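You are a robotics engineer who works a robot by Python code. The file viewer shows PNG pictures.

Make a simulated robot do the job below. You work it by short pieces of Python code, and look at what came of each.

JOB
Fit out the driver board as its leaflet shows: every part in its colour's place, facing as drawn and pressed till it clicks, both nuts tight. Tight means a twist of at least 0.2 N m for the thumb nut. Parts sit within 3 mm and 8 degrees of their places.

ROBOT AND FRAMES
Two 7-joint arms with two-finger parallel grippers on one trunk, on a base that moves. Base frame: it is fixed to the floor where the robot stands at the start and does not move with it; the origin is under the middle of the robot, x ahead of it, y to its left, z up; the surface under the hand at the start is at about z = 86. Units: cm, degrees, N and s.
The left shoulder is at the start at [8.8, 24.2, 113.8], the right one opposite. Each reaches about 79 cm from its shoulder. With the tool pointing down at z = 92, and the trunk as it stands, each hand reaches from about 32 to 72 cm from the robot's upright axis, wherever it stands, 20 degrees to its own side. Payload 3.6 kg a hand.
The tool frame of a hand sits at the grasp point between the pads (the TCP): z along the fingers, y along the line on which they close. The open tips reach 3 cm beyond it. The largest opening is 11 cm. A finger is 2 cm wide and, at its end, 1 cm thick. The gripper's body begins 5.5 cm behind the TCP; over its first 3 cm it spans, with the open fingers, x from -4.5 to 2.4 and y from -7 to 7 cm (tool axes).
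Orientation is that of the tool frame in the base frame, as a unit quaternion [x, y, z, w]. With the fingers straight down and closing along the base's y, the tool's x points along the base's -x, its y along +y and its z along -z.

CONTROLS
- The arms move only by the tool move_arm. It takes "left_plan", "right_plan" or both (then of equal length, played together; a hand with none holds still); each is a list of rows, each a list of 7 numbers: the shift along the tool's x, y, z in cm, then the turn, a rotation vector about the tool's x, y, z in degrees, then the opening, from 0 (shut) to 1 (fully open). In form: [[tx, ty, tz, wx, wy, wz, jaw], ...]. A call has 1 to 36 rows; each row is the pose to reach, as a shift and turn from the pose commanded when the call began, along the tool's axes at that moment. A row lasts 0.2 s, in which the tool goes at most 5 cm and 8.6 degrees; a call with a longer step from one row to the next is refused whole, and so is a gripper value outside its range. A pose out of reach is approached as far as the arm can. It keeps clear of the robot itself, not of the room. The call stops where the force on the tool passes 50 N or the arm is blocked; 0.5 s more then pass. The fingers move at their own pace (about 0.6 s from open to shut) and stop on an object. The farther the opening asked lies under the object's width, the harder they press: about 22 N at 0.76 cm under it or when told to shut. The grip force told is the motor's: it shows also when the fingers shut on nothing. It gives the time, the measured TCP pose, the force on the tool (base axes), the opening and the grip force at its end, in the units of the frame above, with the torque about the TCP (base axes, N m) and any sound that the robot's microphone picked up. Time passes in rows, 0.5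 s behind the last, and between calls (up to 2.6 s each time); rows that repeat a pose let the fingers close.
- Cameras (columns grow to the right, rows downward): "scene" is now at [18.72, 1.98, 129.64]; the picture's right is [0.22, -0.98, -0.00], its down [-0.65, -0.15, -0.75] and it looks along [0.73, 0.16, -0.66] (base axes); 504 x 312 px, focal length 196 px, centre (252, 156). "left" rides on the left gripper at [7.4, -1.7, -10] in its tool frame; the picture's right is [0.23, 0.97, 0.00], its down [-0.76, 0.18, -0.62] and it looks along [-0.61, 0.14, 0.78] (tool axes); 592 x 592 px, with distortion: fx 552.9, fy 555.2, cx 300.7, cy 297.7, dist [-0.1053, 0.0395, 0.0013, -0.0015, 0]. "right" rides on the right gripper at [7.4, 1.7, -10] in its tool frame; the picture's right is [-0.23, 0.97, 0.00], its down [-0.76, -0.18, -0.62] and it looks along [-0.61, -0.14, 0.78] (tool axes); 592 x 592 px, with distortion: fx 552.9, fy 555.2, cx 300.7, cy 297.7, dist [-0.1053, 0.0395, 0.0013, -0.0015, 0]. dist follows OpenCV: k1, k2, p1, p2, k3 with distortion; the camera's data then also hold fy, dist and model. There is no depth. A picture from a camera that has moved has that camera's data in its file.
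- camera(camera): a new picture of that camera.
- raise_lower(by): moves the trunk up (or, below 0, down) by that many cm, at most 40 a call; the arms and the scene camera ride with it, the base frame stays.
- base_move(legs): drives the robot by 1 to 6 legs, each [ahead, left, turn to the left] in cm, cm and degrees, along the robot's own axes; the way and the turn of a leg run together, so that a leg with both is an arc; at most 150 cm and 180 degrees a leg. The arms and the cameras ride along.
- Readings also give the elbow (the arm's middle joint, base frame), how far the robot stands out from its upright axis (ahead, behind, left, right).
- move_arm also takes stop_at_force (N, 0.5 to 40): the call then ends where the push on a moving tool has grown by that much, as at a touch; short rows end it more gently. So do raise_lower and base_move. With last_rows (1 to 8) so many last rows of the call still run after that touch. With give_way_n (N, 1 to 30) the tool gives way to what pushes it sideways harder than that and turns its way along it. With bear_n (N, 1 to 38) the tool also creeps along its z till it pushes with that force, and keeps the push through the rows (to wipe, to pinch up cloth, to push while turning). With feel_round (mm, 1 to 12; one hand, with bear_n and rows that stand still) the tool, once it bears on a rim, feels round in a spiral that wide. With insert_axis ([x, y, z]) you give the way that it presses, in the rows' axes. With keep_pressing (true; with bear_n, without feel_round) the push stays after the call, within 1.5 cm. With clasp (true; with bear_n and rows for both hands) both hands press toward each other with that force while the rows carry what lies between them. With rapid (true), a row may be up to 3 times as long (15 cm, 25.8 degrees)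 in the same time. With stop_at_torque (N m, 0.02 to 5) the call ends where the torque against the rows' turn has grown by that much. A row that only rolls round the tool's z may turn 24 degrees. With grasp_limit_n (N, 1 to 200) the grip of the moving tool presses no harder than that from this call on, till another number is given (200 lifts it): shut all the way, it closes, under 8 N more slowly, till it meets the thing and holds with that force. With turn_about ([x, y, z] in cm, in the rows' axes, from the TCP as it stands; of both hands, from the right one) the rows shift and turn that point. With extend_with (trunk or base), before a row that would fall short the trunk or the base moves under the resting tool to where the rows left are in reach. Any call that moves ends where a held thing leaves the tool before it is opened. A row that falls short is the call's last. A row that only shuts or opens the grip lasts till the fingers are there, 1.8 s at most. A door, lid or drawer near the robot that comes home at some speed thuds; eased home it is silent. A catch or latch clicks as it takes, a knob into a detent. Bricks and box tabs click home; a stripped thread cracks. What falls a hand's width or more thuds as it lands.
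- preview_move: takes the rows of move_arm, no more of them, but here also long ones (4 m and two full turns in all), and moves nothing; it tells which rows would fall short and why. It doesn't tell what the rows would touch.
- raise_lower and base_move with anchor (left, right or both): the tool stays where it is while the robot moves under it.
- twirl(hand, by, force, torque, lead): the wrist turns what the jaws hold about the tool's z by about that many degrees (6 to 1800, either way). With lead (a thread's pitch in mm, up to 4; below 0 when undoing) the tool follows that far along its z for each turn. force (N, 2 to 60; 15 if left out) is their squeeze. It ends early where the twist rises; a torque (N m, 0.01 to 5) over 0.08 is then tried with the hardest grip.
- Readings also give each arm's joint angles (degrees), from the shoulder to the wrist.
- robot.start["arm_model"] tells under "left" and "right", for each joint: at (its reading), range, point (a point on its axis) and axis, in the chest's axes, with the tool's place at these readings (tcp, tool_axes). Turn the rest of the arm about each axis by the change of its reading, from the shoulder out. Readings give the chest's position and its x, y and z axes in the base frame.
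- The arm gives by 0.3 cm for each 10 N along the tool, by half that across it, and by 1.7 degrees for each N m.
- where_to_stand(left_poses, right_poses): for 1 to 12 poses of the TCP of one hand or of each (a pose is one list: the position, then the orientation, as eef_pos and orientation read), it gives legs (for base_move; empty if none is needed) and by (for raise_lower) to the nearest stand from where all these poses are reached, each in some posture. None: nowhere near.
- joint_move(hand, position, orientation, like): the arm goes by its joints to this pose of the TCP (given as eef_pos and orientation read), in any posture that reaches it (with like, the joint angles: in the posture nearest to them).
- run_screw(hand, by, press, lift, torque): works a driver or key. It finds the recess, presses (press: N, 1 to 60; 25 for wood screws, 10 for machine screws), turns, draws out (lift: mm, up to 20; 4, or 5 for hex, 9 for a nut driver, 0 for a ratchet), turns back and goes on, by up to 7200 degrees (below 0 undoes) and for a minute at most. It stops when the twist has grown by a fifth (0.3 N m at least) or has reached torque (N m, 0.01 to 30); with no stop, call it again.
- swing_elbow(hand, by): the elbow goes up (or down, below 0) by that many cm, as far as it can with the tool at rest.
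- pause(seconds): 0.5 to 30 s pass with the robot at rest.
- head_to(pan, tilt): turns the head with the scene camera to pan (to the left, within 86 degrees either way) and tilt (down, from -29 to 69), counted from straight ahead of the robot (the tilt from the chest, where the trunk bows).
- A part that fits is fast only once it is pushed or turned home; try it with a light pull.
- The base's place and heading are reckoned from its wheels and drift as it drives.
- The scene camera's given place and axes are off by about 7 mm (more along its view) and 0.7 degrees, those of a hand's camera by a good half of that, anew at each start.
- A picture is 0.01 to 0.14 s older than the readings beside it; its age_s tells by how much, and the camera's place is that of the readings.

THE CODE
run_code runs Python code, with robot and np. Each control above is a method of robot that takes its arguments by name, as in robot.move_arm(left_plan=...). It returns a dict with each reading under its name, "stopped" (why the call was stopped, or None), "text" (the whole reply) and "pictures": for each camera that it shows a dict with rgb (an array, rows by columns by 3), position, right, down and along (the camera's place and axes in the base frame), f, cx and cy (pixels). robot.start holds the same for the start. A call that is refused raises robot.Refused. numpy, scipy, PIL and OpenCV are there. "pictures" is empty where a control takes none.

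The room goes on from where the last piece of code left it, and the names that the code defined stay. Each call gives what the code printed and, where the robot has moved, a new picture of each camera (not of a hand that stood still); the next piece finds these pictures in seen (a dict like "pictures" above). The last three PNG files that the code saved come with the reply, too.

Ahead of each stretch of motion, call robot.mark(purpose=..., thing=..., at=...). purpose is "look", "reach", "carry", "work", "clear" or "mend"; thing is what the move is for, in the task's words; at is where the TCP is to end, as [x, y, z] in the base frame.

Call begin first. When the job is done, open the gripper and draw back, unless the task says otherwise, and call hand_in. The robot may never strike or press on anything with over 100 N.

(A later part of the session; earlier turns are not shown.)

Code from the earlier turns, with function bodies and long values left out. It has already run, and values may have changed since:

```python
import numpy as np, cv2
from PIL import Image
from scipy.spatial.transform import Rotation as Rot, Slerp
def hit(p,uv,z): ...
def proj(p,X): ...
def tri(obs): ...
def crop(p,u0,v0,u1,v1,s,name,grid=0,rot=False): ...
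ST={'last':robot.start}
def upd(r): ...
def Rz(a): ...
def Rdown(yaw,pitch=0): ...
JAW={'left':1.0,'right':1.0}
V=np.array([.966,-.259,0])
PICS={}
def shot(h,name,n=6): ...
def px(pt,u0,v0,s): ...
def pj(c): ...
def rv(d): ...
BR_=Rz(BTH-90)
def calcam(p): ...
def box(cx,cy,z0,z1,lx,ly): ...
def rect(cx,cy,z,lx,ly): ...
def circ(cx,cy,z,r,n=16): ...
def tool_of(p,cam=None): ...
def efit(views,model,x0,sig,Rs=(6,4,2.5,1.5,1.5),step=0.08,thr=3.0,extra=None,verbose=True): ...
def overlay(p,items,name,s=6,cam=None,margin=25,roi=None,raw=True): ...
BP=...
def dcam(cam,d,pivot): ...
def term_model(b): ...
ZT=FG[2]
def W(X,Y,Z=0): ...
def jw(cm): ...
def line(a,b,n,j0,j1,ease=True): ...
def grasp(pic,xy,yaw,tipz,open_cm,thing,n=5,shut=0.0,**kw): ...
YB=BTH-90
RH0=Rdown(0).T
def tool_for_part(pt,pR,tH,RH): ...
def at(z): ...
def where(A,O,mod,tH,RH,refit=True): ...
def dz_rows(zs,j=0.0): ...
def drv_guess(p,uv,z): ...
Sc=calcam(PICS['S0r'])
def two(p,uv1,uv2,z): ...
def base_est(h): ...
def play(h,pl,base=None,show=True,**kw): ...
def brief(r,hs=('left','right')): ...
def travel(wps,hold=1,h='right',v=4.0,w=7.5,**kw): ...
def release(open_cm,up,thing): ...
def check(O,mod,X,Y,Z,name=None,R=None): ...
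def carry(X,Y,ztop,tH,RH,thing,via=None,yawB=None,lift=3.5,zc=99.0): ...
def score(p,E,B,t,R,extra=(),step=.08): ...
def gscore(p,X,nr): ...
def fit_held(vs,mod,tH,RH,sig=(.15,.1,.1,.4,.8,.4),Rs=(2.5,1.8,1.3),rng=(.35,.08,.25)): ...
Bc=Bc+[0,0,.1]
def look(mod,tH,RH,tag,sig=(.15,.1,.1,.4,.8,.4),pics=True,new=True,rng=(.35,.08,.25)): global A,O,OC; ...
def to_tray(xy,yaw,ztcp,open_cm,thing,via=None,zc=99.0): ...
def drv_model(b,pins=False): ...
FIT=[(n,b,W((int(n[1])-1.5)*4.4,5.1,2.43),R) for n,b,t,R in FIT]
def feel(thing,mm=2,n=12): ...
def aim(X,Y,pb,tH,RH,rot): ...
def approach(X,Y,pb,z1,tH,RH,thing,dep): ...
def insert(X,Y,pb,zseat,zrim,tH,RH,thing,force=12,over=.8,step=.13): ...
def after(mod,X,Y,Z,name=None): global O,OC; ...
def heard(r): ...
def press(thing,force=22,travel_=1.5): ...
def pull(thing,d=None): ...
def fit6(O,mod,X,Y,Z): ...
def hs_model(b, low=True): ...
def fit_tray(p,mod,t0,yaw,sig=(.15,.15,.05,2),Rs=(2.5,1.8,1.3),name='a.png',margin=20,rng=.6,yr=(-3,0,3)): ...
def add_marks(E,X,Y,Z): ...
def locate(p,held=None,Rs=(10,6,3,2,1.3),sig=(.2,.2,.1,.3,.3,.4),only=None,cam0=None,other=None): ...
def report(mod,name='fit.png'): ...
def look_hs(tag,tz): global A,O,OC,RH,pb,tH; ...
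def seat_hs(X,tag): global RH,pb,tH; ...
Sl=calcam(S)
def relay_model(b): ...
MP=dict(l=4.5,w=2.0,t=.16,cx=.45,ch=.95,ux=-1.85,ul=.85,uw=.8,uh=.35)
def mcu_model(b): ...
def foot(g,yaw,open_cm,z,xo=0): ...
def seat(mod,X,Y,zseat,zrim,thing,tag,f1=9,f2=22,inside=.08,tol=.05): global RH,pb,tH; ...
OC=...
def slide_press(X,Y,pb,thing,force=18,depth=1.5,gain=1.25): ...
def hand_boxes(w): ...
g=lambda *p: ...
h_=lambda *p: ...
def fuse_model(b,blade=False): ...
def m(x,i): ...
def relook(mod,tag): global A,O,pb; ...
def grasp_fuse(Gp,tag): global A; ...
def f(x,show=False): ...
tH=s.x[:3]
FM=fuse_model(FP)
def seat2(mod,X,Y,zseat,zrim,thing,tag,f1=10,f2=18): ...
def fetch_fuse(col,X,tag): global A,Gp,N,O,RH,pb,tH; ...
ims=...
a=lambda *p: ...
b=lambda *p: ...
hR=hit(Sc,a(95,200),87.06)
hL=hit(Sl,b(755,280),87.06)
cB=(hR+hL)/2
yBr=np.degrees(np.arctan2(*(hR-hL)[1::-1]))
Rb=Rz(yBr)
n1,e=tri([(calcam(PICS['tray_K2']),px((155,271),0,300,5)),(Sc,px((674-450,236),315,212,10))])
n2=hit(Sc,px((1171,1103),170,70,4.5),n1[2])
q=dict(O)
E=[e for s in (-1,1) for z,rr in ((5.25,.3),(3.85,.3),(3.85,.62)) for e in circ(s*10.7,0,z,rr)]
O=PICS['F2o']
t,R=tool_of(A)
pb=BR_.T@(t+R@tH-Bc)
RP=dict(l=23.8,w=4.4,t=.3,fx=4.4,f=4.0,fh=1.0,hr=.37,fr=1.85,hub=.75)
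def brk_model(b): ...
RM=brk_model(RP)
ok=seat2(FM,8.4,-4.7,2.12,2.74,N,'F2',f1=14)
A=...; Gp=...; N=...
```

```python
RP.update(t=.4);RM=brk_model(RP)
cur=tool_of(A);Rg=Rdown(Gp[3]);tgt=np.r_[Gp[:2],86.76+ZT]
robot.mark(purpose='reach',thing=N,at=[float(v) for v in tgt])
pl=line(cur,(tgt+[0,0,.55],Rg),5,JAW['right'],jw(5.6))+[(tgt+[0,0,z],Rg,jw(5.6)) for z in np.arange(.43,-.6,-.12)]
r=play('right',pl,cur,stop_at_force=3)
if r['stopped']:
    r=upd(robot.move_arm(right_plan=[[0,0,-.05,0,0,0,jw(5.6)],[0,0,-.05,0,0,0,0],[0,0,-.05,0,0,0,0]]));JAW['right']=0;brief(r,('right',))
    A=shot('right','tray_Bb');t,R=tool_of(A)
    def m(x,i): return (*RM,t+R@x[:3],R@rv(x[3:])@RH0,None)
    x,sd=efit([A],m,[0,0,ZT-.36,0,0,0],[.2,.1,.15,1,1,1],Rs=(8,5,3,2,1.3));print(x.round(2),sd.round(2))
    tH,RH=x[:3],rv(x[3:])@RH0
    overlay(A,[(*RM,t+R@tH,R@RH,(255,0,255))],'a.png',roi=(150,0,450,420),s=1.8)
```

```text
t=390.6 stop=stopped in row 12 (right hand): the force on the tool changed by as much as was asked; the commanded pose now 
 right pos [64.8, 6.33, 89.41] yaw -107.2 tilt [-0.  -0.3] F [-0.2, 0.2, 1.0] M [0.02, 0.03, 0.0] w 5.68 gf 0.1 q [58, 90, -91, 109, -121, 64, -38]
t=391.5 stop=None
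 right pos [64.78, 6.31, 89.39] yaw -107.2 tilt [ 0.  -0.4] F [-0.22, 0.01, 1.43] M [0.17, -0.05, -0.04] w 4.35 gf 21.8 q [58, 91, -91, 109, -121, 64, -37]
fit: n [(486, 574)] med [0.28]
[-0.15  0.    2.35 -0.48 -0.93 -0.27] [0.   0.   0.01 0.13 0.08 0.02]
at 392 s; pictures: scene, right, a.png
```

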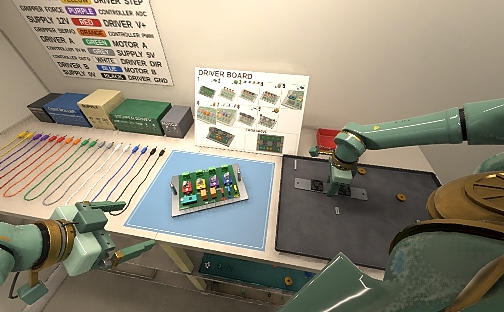

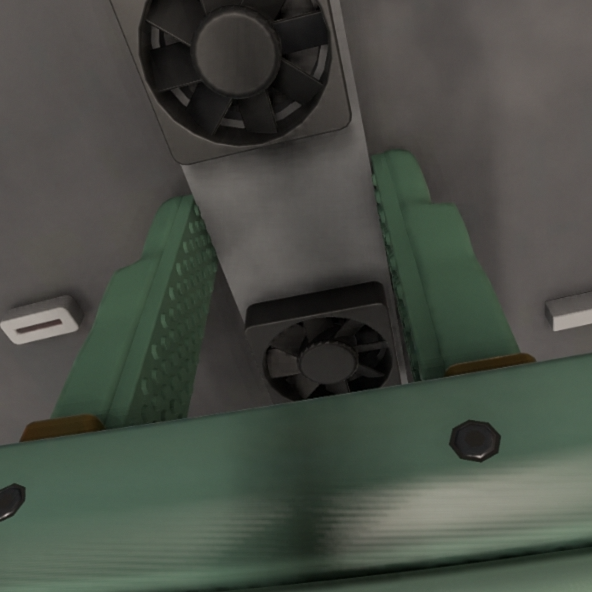

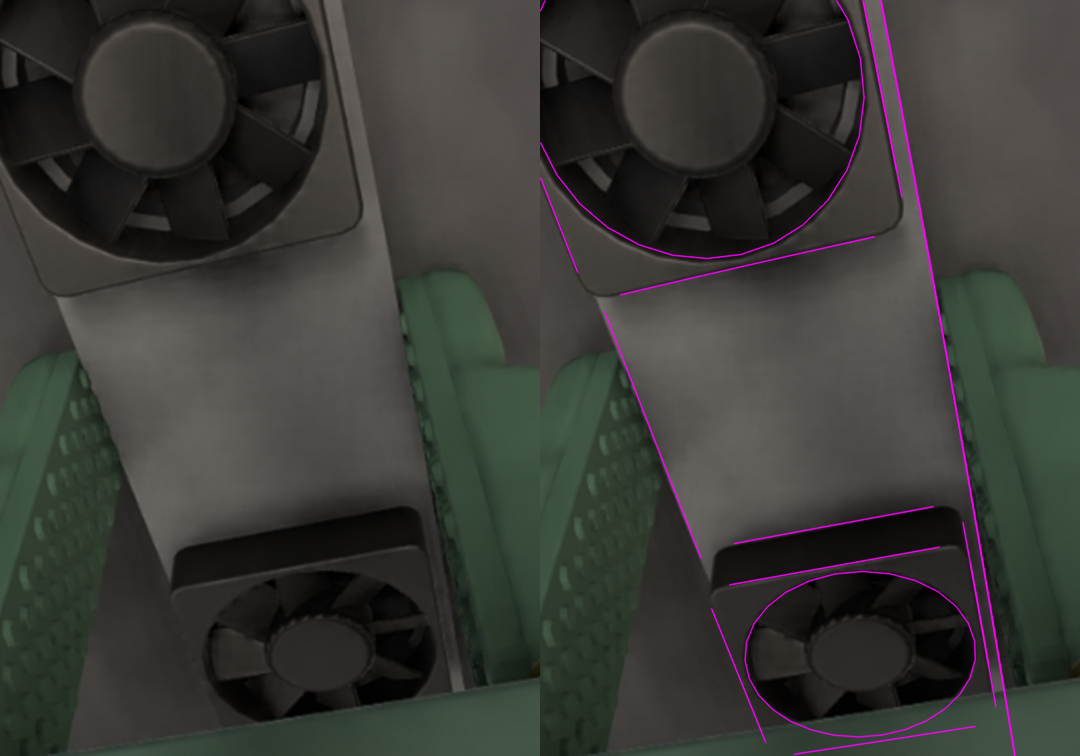

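```python
p,R=base_est('right');hov,Rh=tool_for_part(W(0,0,6.7),BR_,tH,RH0)
robot.mark(purpose='carry',thing=N,at=[float(v) for v in hov])
r=travel([(p+[0,0,6],Rdown(-107),0),([65.5,12,99.2],Rdown(-99),0),(np.r_[hov[:2],99.2],Rdown(YB),0),(hov,Rdown(YB),0)],v=3.2);ST['yaw']=YB
A=shot('right','Ba');O=shot('left','Bo');t,R=tool_of(A)
def m(x,i): return (*RM,t+R@x[:3],R@rv(x[3:])@RH0,None)
x,sd=efit([A],m,[*tH,0,0,0],[.2,.1,.15,1,1,1],Rs=(8,5,3,2,1.3));print(x.round(2),sd.round(2));tH,RH=x[:3],rv(x[3:])@RH0
locate(A,(RM[1],t+R@tH,R@RH));t,R=tool_of(A)
locate(O,(RM[1],t+R@tH,R@RH),cam0=OC,Rs=(3,1.5),sig=(.05,)*3+(.1,)*3,other=(hand_boxes(A['w']),t,R));OC=O['cam']
STUD=[e for s in (-1,1) for z,rr in ((5.2,.25),(3.97,.58)) for e in circ(s*10.7,0,z,rr)]
def brk_report():
    t,R=tool_of(A);pt,pR=t+R@tH,R@RH
    print('holes in board',[(BR_.T@(pt+pR@[s*10.7,0,-.4]-Bc)).round(2) for s in (-1,1)],Rot.from_matrix(BR_.T@pR).as_rotvec(degrees=True).round(2))
    overlay(O,[(*RM,pt,pR,(255,255,0)),(STUD,[],Bc,BR_,(255,0,255))],'a.png',roi=(190,130,520,320),raw=False,s=4)
brk_report()
```

```text
t=395.4 stop=None
 right pos [68.45, 46.98, 97.07] yaw -79.3 tilt [0.1 0.2] F [1.0, 0.0, -0.8] M [0.01, -0.02, 0.01] w 4.35 gf 22.2 q [77, 28, -84, 80, -136, 102, -51]
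fit: n [(488, 571)] med [0.21]
[-0.09  0.    2.28 -0.59 -0.41 -0.28] [0.   0.   0.01 0.12 0.08 0.02]
  cam shift right [-0.06  0.06 -0.13 -0.05  0.06  0.02]
  cam shift left [ 0.02 -0.02 -0.02  0.02  0.03 -0.03]
holes in board [array([-10.69,  -0.24,   6.18]), array([10.71, -0.14,  6.29])] [ 0.6  -0.27  0.26]
at 395 s; pictures: scene, right, a.png
```

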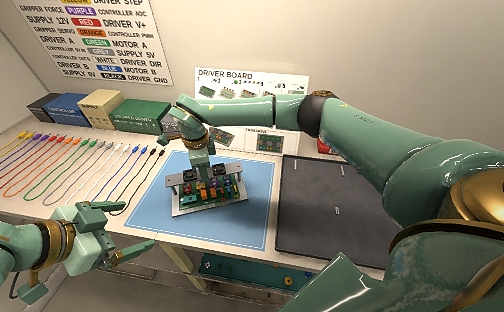

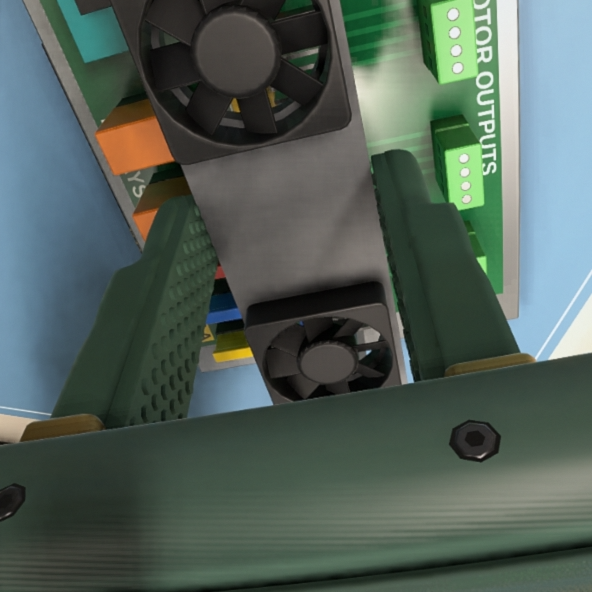

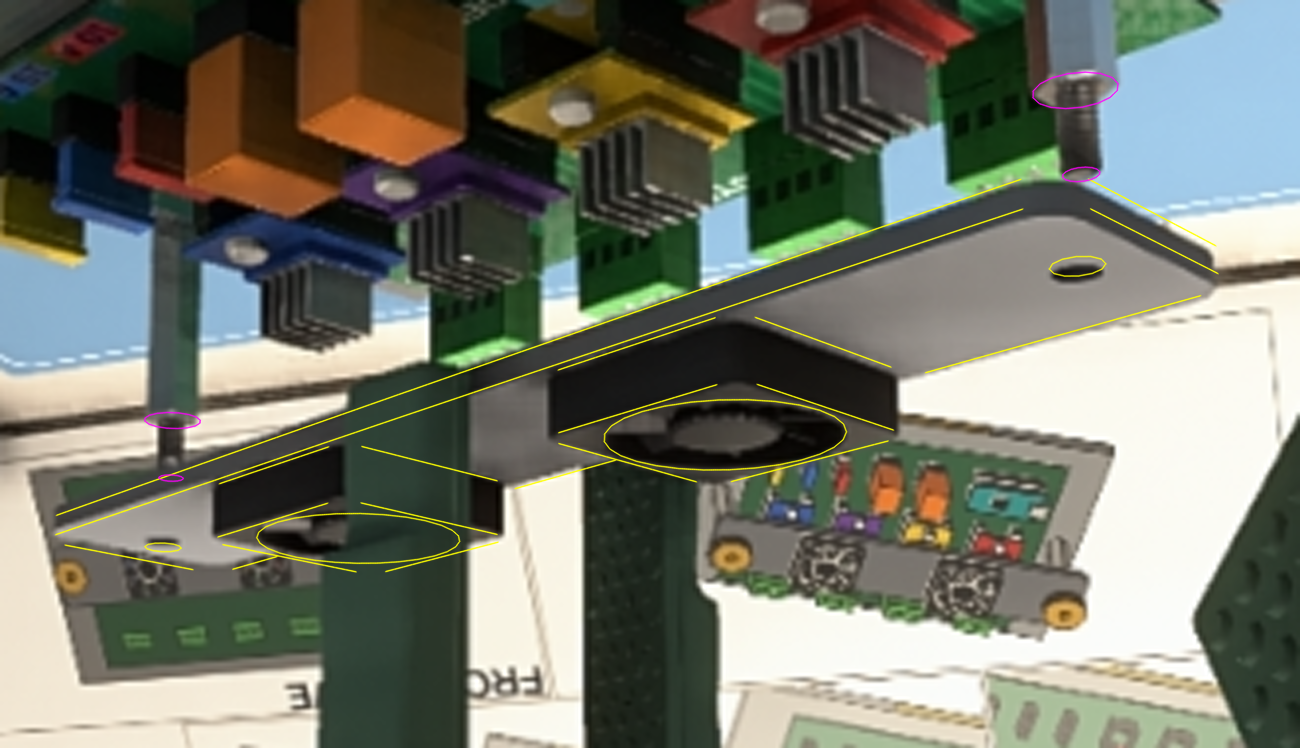

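```python
def look_brk(tag,new=True):
    global A,O,OC,tH,RH
    if new:
        A=shot('right',tag+'a');O=shot('left',tag+'o');t,R=tool_of(A)
        locate(A,(RM[1],t+R@tH,R@RH),Rs=(8,4,2,1.3));t,R=tool_of(A)
        locate(O,(RM[1],t+R@tH,R@RH),cam0=OC,Rs=(3,1.5),sig=(.05,)*3+(.1,)*3,other=(hand_boxes(A['w']),t,R));OC=O['cam']
    tH,RH=fit_held([A,O],RM,tH,RH,sig=(.1,.05,.1,.5,.5,.3),rng=(0,0,0),Rs=(3,2,1.3));brk_report()
look_brk('B',new=False)
def brk_aim():
    cur=tool_of(A);pR=cur[1]@RH;e=Rot.from_matrix(BR_@pR.T).as_rotvec(degrees=True);pR=rv([0,0,e[2]])@pR
    off=(pR@[0,0,-.4])*[1,1,0];z0=(BR_.T@(cur[0]+cur[1]@tH-Bc))[2]
    return cur,z0,lambda z:tool_for_part(W(0,.015,z)-off,pR,tH,RH)
cur,z0,at=brk_aim();z1=5.22+.4+.3
r=play('right',[(*at(z),0) for z in (z0-(z0-z1)*.3,z0-(z0-z1)*.75,z1)],cur)
look_brk('B2')
```

```text
fit: n [(493, 580), (989, 1054)] med [0.27, 0.42]
  grid [0. 0. 0.] in tool [-0.14  0.    2.32  0.23  0.61 -0.01] sd [0.   0.   0.   0.08 0.02 0.02]
holes in board [array([-10.65,  -0.24,   6.26]), array([10.75, -0.14,  6.13])] [0.38 0.34 0.26]
t=396.4 stop=None
 right pos [68.63, 47.32, 96.3] yaw -79.3 tilt [0.1 0.2] F [0.1, 0.7, -0.4] M [-0.01, 0.03, -0.01] w 4.35 gf 22.0 q [77, 27, -84, 78, -136, 101, -51]
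  cam shift right [-0.01  0.02 -0.02 -0.11  0.06 -0.06]
  cam shift left [ 0.    0.03  0.   -0.03 -0.02  0.  ]
fit: n [(497, 578), (965, 1055)] med [0.32, 0.42]
  grid [0. 0. 0.] in tool [-0.13  0.01  2.31  0.03  0.03  0.01] sd [0.   0.   0.   0.08 0.02 0.02]
holes in board [array([-10.75,   0.05,   5.67]), array([10.65,  0.13,  5.52])] [0.35 0.39 0.22]
at 396 s; pictures: scene, right, a.png
```

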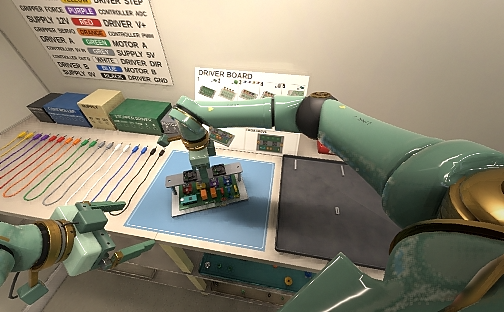

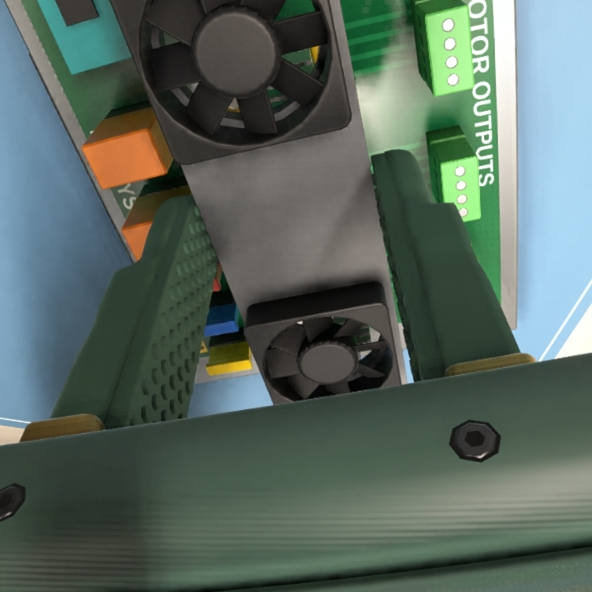

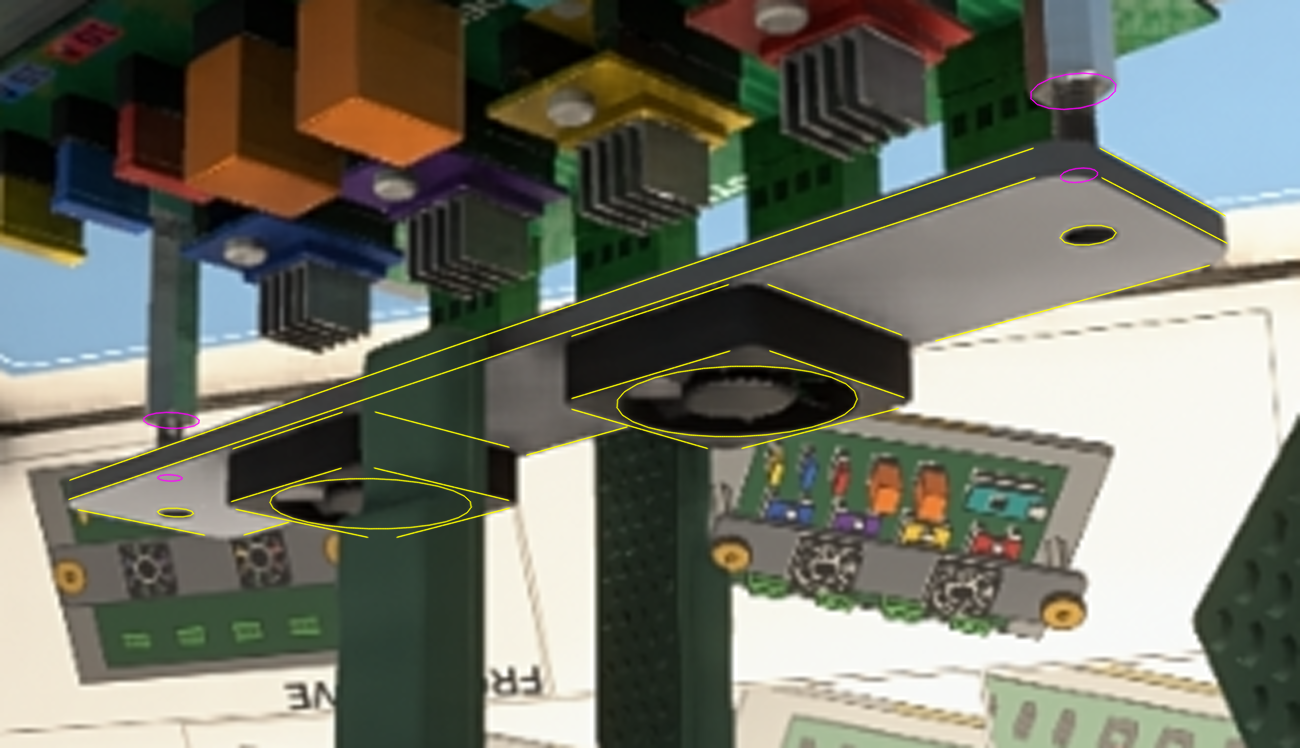

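```python
cur,z0,at=brk_aim()
robot.mark(purpose='carry',thing=N,at=[float(v) for v in at(4.37)[0]])
r=play('right',[(*at(z),0) for z in [z0-.05]+list(np.arange(z0-.15,4.9,-.13))],cur,stop_at_force=2.5)
look_brk('B3')
```

```text
t=398.7 stop=None
 right pos [68.79, 47.12, 95.31] yaw -79.8 tilt [0.1 0.2] F [-0.4, 0.1, -0.5] M [0.03, 0.05, 0.12] w 4.35 gf 21.6 q [76, 27, -84, 78, -136, 100, -51]
  cam shift right [-0.11 -0.01 -0.07  0.02  0.16  0.07]
  cam shift left [-0.   -0.01 -0.   -0.04 -0.01 -0.03]
fit: n [(494, 579), (937, 1012)] med [0.28, 0.44]
  grid [0. 0. 0.] in tool [-0.14  0.    2.32 -0.03  0.01 -0.02] sd [0.   0.   0.   0.08 0.02 0.02]
holes in board [array([-10.62,   0.08,   4.57]), array([10.78,  0.05,  4.41])] [ 0.36  0.43 -0.07]
at 399 s; pictures: scene, right, a.png
```

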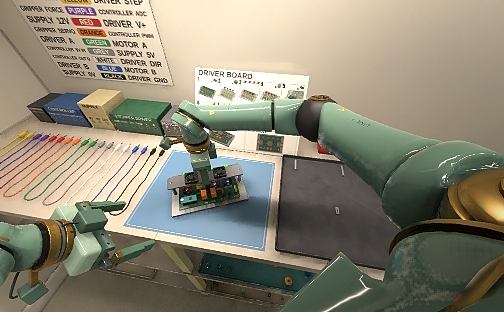

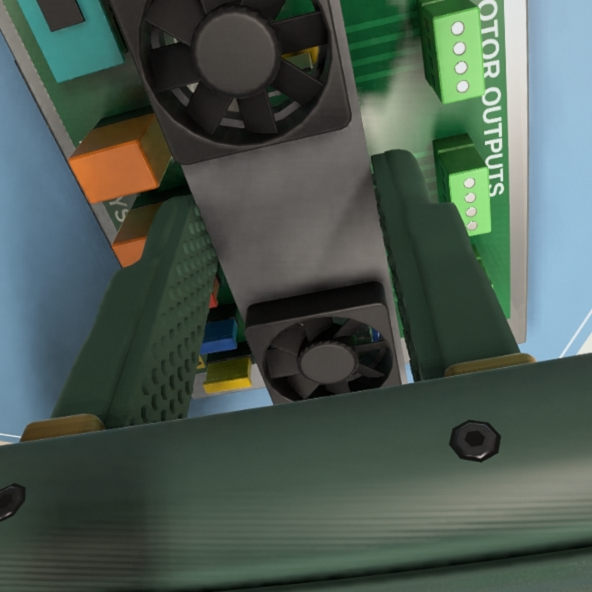

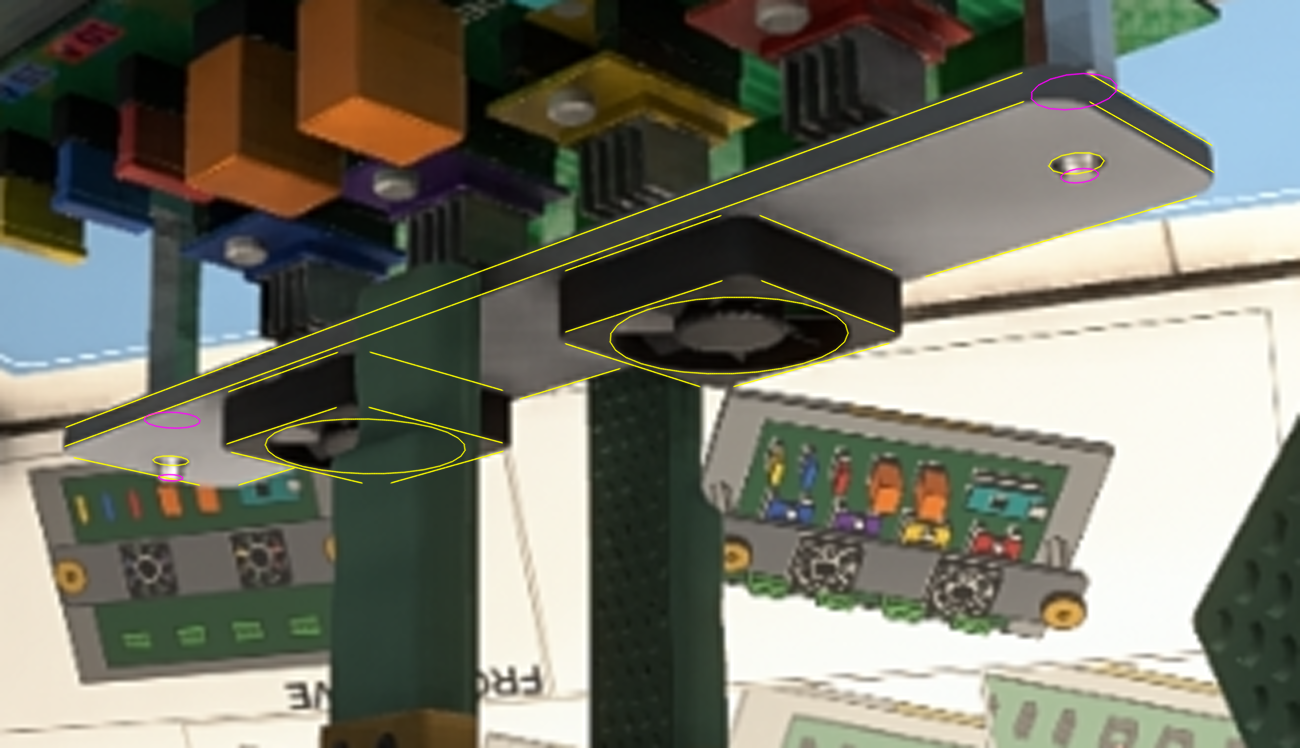

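```python
r=upd(robot.move_arm(right_plan=dz_rows(np.arange(.15,1.0,.13)),stop_at_force=6));brief(r,('right',))
look_brk('B4')
NP=dict(r=1.29,h=1.22,hr=.31)
def nut_model(b):
    B=[box(0,0,-b['h'],0,2*b['r']*np.cos(a)*.97,2*b['r']*np.sin(a)*.97) for a in np.radians([10,22,34,45,56,68,80])]
    return circ(0,0,0,b['r'],40)+circ(0,0,0,b['hr'],14)+circ(0,0,-b['h'],b['r'],40),B
NM=nut_model(NP)
t,R=tool_of(A);zb=(BR_.T@(t+R@tH-Bc))[2]
if zb<4.47:
    FIT.append(('B',RM[1],W(0,0,zb),BR_));ZB=zb
    release(5.4,4.5,N)
    N='thumb nut'
    to_tray(n2[:2],-50,93.3,4.4,N,via=[[70,24]],zc=99)
    A=shot('right','tray_N1');Gp=fit_tray(A,NM,n2,0,yr=(0,),sig=(.15,.15,.05,.01),rng=.5)
```

```text
t=400.6 stop=stopped in row 7 (right hand): the force on the tool changed by as much as was asked; the commanded pose now l
 right pos [68.6, 47.17, 94.8] yaw -79.9 tilt [0.1 0.2] F [-0.8, 0.6, 0.4] M [0.02, 0.02, 0.09] w 4.35 gf 21.9 q [75, 27, -84, 77, -136, 100, -51]
  cam shift right [ 0.01  0.03 -0.04 -0.1   0.08  0.09]
  cam shift left [-0.01 -0.01  0.   -0.02  0.01 -0.02]
fit: n [(486, 575), (943, 1002)] med [0.31, 0.47]
  grid [0. 0. 0.] in tool [-0.13  0.01  2.31 -0.04 -0.23  0.01] sd [0.   0.   0.   0.09 0.02 0.02]
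holes in board [array([-10.63,   0.08,   4.08]), array([10.77,  0.03,  4.04])] [ 0.36  0.1  -0.15]
t=406.0 stop=None
 right pos [70.57, -7.79, 93.6] yaw -50.2 tilt [ 0.2 -0.1] F [0.5, 0.0, 0.0] M [-0.02, 0.01, 0.0] w 4.48 gf 0.0 q [65, 97, -93, 85, -101, 67, -132]
fit: n [(62, 76)] med [0.57]
  tray pose [70.73 -7.83 88.   -0.  ] grid [ 6.11  0.14 -0.06  0.  ]
at 406 s; pictures: scene, right, a.png
```

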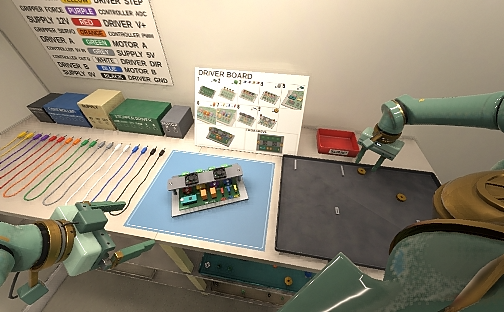

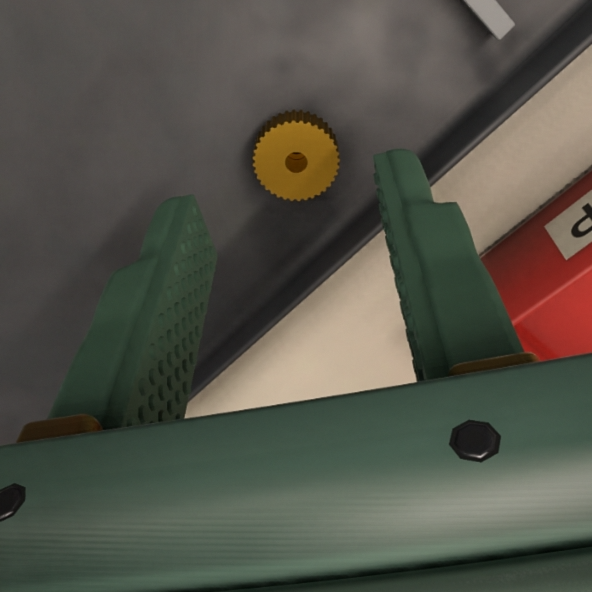

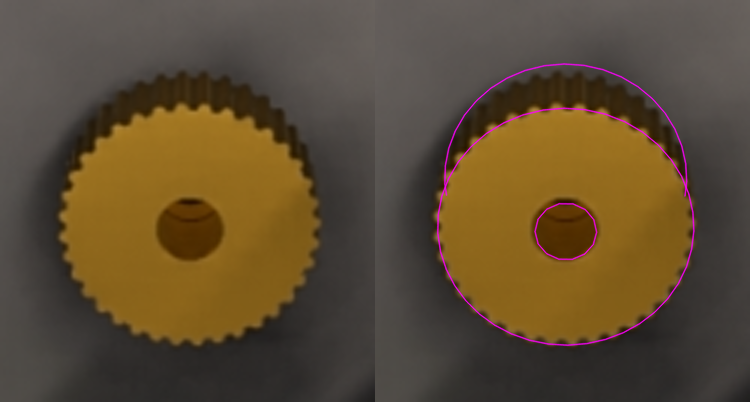

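```python
O=shot('left','O');locate(O,cam0=OC,Rs=(3,1.5),sig=(.05,)*6);OC=O['cam']
x,sd=efit([O],lambda x,i:(*RM,W(*x[:3]),BR_@rv(x[3:]),None),[0,0,ZB,0,0,0],[.1,.1,.1,1,.5,.3],Rs=(3,2,1.3));print('bracket',x.round(2));BRK=x
overlay(O,[(*RM,W(*x[:3]),BR_@rv(x[3:]),(255,255,0))],'b.png',roi=(400,110,510,190),s=6)
print('wall',((hit(calcam(A),(300,288),88.35)-Gp[:3])@V).round(2))
NP.update(r=1.28,h=.95,hr=.34);NM=nut_model(NP)
def nut_center(p,guess,z):
    # centre of the top face: fit of the knurled rim and the hole, by colour
    c=calcam(p);g=np.array(guess,float)
    E=circ(0,0,0,NP['r'],60)+circ(0,0,0,NP['hr'],20)
    x,sd=efit([p],lambda x,i:(E,NM[1],x[:3],np.eye(3),None),np.r_[g[:2],z],[.15,.15,.02],Rs=(5,3,2,2),verbose=False);return x
def grasp_nut(Gp,yaw,tag):
    global A
    cur=tool_of(A);Rg=Rdown(yaw);tgt=np.r_[Gp[:2],88.0-.8+ZT]
    robot.mark(purpose='reach',thing=N,at=[float(v) for v in tgt])
    play('right',line(cur,(tgt+[0,0,.35],Rg),5,JAW['right'],jw(3.6)),cur,show=False)
    A=shot('right',tag);cur=tool_of(A);g=nut_center(A,Gp[:3],88.0)
    tgt=np.r_[g[:2],88.0-.8+ZT];print('  shift',(cur[1].T@(tgt-cur[0])).round(2))
    return play('right',[(tgt,cur[1],jw(3.3))]*2+[(tgt,cur[1],0)]*2,cur)
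Gp=nut_center(A,Gp[:3],88.0);print(Gp)
r=grasp_nut(Gp,-50,'tray_N1b')
A=shot('right','tray_N1c');t,R=tool_of(A);g=nut_center(A,Gp,88.0);tH=R.T@(g-t);print('in tool',tH.round(3))
overlay(A,[(*NM,g,np.eye(3),(255,0,255))],'a.png',s=4)
```

```text
cam shift left [-0.01 -0.01  0.02  0.    0.01 -0.  ]
fit: n [(1272, 1317)] med [0.4]
bracket [ 0.12  0.12  4.41  0.16 -0.03 -0.24]
wall 3.07
[70.71402545 -7.82134438 87.99981551]
  shift [0.02 0.12 0.35]
t=408.8 stop=None
 right pos [70.73, -7.8, 89.85] yaw -49.6 tilt [-0.3 -0. ] F [-0.1, -0.12, 0.03] M [-0.06, 0.03, 0.0] w 2.49 gf 22.2 q [62, 92, -96, 80, -97, 61, -132]
in tool [ 0.045 -0.01   1.761]
at 409 s; pictures: scene, right, b.png, a.png
```

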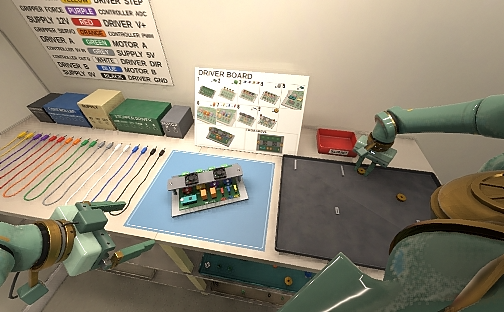

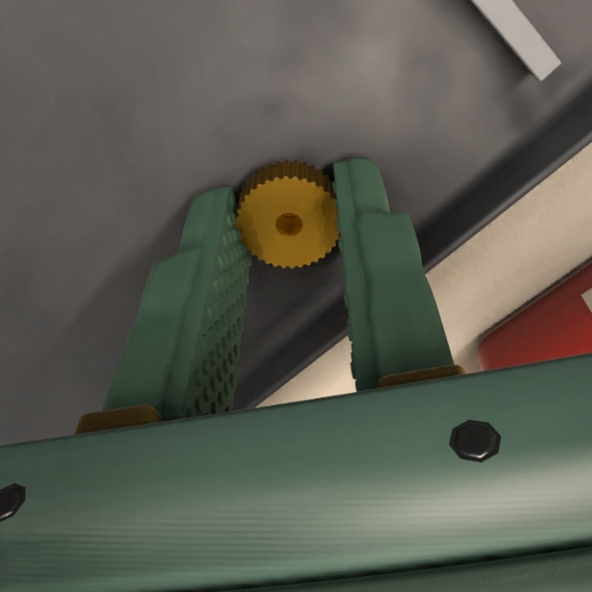

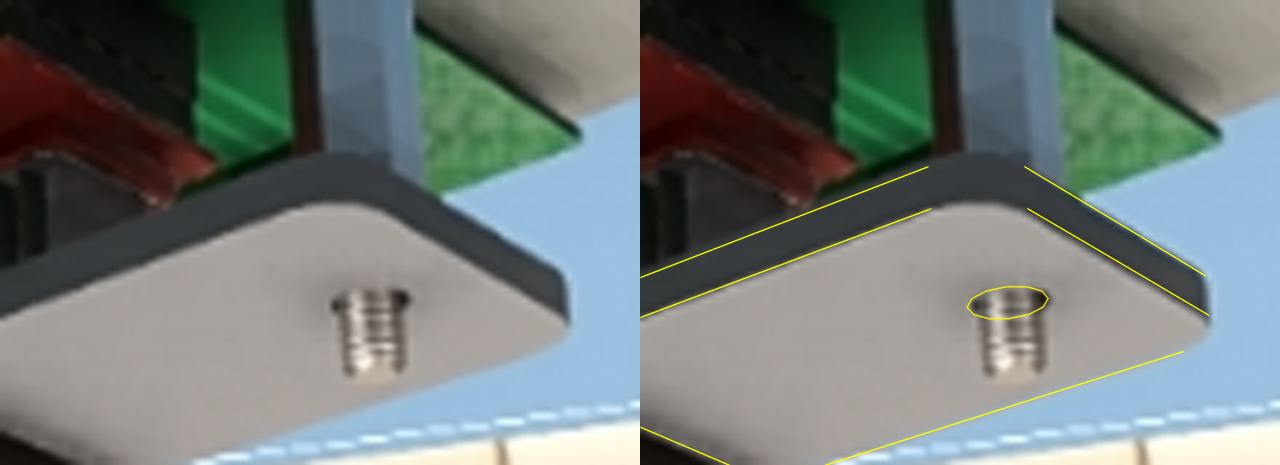

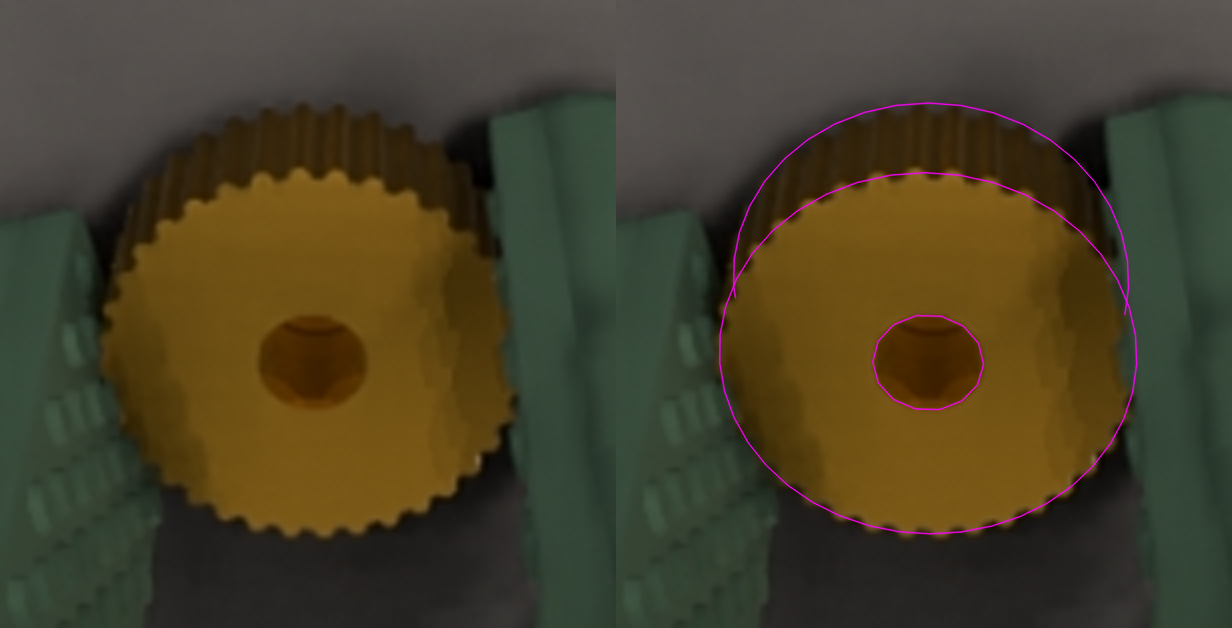

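```python
add_marks(rect(0,0,0,MP['l'],MP['w'])+rect(MP['cx'],0,.1,MP['ch'],MP['ch']),BP['mx'],BP['my'],1.555)
def carry_nut(X,yaw,via):
    p,R=base_est('right');y0=ST['yaw'];hov=W(X,0,5.22+1.24+1.0+tH[2])
    pts=[p+[0,0,5]]+[np.array([a,b,99.7]) for a,b in via]+[np.r_[hov[:2],99.7]]
    d=np.cumsum([0]+[np.linalg.norm(b-a) for a,b in zip(pts[:-1],pts[1:])]);d/=d[-1]
    robot.mark(purpose='carry',thing=N,at=[float(v) for v in hov])
    r=travel([(q,Rdown(y0+(yaw-y0)*s),0) for q,s in zip(pts,d)]+[(hov,Rdown(yaw),0)]);ST['yaw']=yaw;print(r.get("right joints allow a turn about the tool's z of"))
def look_nut(X,tag,refit=True):
    global A,O,OC,tH,RH,pb
    A=shot('right',tag+'a');O=shot('left',tag+'o');t,R=tool_of(A);RH=RH0
    locate(A,(NM[1],t+R@tH,R@RH),Rs=(8,4,2,1.3));t,R=tool_of(A)
    locate(O,(NM[1],t+R@tH,R@RH),cam0=OC,Rs=(3,1.5),sig=(.05,)*3+(.1,)*3,other=(hand_boxes(A['w']),t,R));OC=O['cam']
    if refit: tH,RH=fit_held([A,O],NM,tH,RH,sig=(.06,.02,.08,.5,1,.01),rng=(0,0,0),Rs=(3,2,2))
    pt,pR=t+R@tH,R@RH;pb=BR_.T@(pt-Bc)
    print('nut top',pb.round(3),'bottom',(BR_.T@(pt+pR@[0,0,-1.24]-Bc)).round(3),'axis',np.degrees(BR_.T@pR[:,2])[:2].round(1),'tool axis at nut',(BR_.T@(t+R@[0,0,2.3]-Bc)).round(2),'tool tilt',np.degrees(BR_.T@-R[:,2])[:2].round(1))
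    st=circ(X,0,5.2,.25)+circ(X,0,4.45,.3);it=[(*NM,pt,pR,(0,255,255)),(st,[],Bc,BR_,(255,0,255))];ims=[]
    for p,hw in ((A,90),(O,40)):
        u,v=proj(calcam(p),pt-[0,0,1.2]).round().astype(int)
        ims.append(cv2.resize(overlay(p,it,None,s=300/hw,roi=(u-hw,v-hw,u+hw,v+hw),raw=False),(600,600)))
    Image.fromarray(np.concatenate(ims,1)).save('fit.png')
ST['yaw']=-50
carry_nut(-10.7,25,[[69,28]])
look_nut(-10.7,'NL')
```

```text
t=413.8 stop=None
 right pos [66.76, 57.51, 96.94] yaw 24.7 tilt [ 0.  -0.1] F [0.8, 0.8, -0.6] M [0.0, 0.03, 0.04] w 2.49 gf 21.5 q [83, 7, -91, 55, -127, 97, -155]
[340.0, -20.0]
  cam shift right [-0.03  0.03 -0.01  0.12  0.03  0.07]
  cam shift left [ 0.01  0.03 -0.02 -0.   -0.    0.01]
fit: n [(53, 55), (40, 40)] med [0.57, 0.36]
  grid [0. 0. 0.] in tool [ 0.04 -0.01  1.79 -0.05  0.44  0.  ] sd [0.01 0.01 0.01 0.4  0.46 0.01]
nut top [-10.6     0.035   7.164] bottom [-10.599   0.026   5.924] axis [-0.1  0.4] tool axis at nut [-10.62   0.07   6.65] tool tilt [-0. -0.]
at 414 s; pictures: scene, right, fit.png
```

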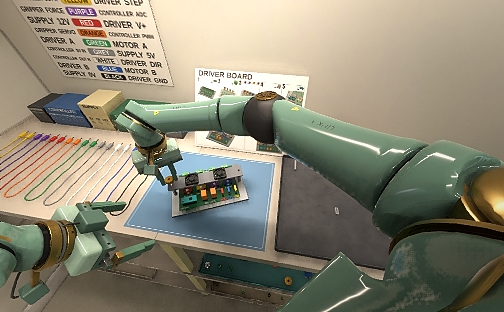

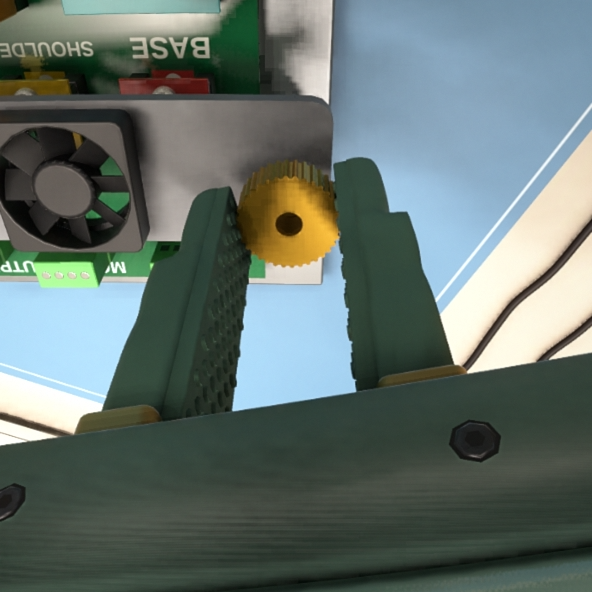

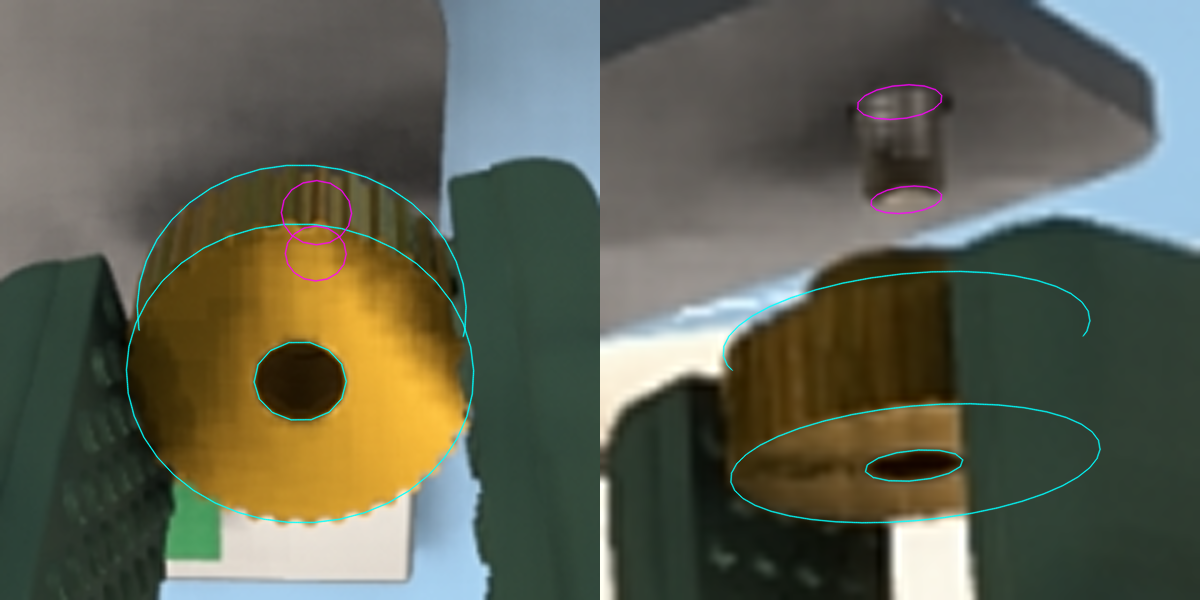

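```python
def set_nut(X):
    cur=tool_of(A);pR=cur[1]@RH;off=(pR@[0,0,-1.24])*[1,1,0];at=lambda z:tool_for_part(W(X,0,z)-off,pR,tH,RH);z0=pb[2];z1=min(z0,6.7)
    zs=[z0-(z0-z1)*.3,z0-(z0-z1)*.7,z1]+list(np.arange(z1-.06,5.7,-.1))
    robot.mark(purpose='carry',thing=N,at=[float(v) for v in at(6.3)[0]])
    return play('right',[(*at(z),0) for z in zs],cur,stop_at_force=3)
r=set_nut(-10.7)
look_nut(-10.7,'NL2')
```

```text
t=416.4 stop=stopped in row 10 (right hand): the force on the tool changed by as much as was asked; the commanded pose now 
 right pos [66.81, 57.66, 96.08] yaw 24.8 tilt [-0.1 -0.2] F [-1.0, -1.6, -0.6] M [-0.04, 0.04, 0.0] w 2.49 gf 22.2 q [82, 6, -92, 53, -126, 96, -155]
  cam shift right [-0.19 -0.06 -0.    0.02 -0.17  0.12]
  cam shift left [-0.01 -0.02  0.01 -0.03 -0.03  0.  ]
fit: n [(55, 55), (40, 40)] med [0.53, 0.5]
  grid [0. 0. 0.] in tool [ 0.01 -0.02  1.85  0.22  0.24 -0.  ] sd [0.01 0.01 0.01 0.41 0.47 0.01]
nut top [-10.697   0.048   6.246] bottom [-10.686   0.047   5.006] axis [-0.5  0.1] tool axis at nut [-10.72   0.06   5.8 ] tool tilt [-0.2 -0.1]
at 416 s; pictures: scene, right, fit.png
```

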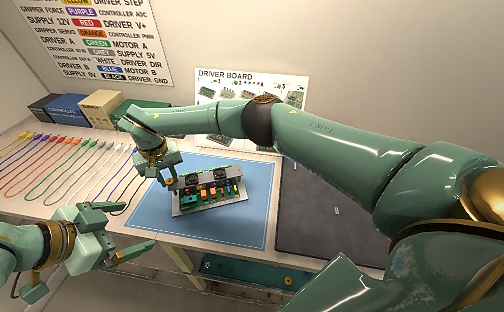

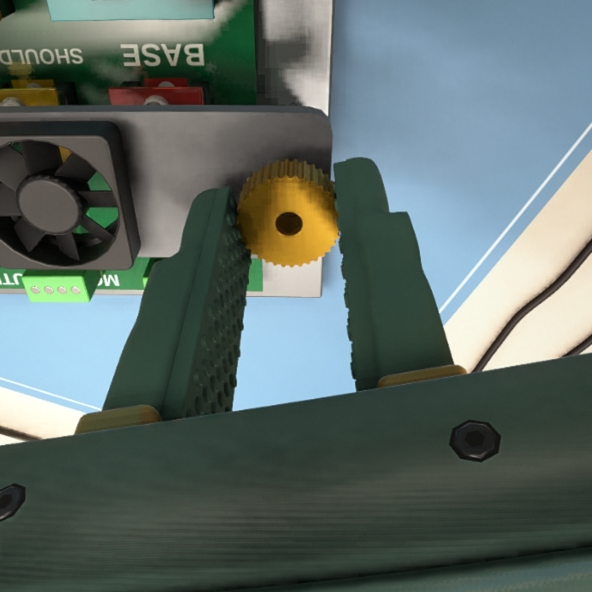

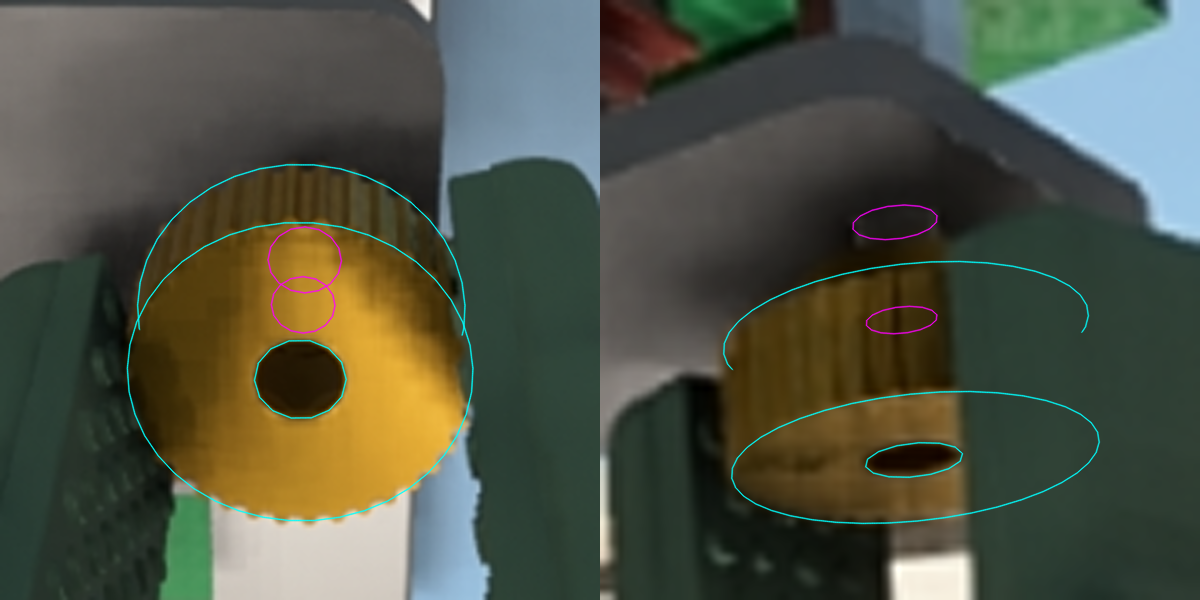

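```python
robot.mark(purpose='work',thing=N,at=ST['last']['right_eef_pos'])
angs=[6,18,36]+list(np.arange(56,300,20))+[308,315]
r=upd(robot.move_arm(right_plan=[[0,0,0,0,0,float(a),0] for a in angs],bear_n=4,stop_at_torque=.15));brief(r,('right',));ST['cmdR']=None
print(r.get("right joints allow a turn about the tool's z of"))
look_nut(-10.7,'NL3')
```

```text
t=420.4 stop=None
 right pos [66.71, 57.54, 95.91] yaw 70.0 tilt [ 0.1 -0.1] F [-3.6, -1.7, 4.5] M [-0.04, 0.17, 0.03] w 2.48 gf 22.2 q [68, 3, -61, 53, -164, 114, 144]
[20.0, -330.0]
  cam shift right [-0.04  0.04  0.01 -0.01 -0.13 -0.04]
  cam shift left [-0.04 -0.04  0.02  0.01  0.03  0.  ]
fit: n [(54, 55), (20, 20)] med [0.63, 0.43]
  grid [0. 0. 0.] in tool [ 0.04 -0.01  1.75  0.27  0.54 -0.  ] sd [0.01 0.01 0.02 0.44 0.5  0.01]
nut top [-10.712   0.041   6.149] bottom [-10.696   0.044   4.91 ] axis [-0.8 -0.2] tool axis at nut [-10.75   0.05   5.6 ] tool tilt [-0.2 -0.2]
at 420 s; pictures: scene, right, fit.png
```

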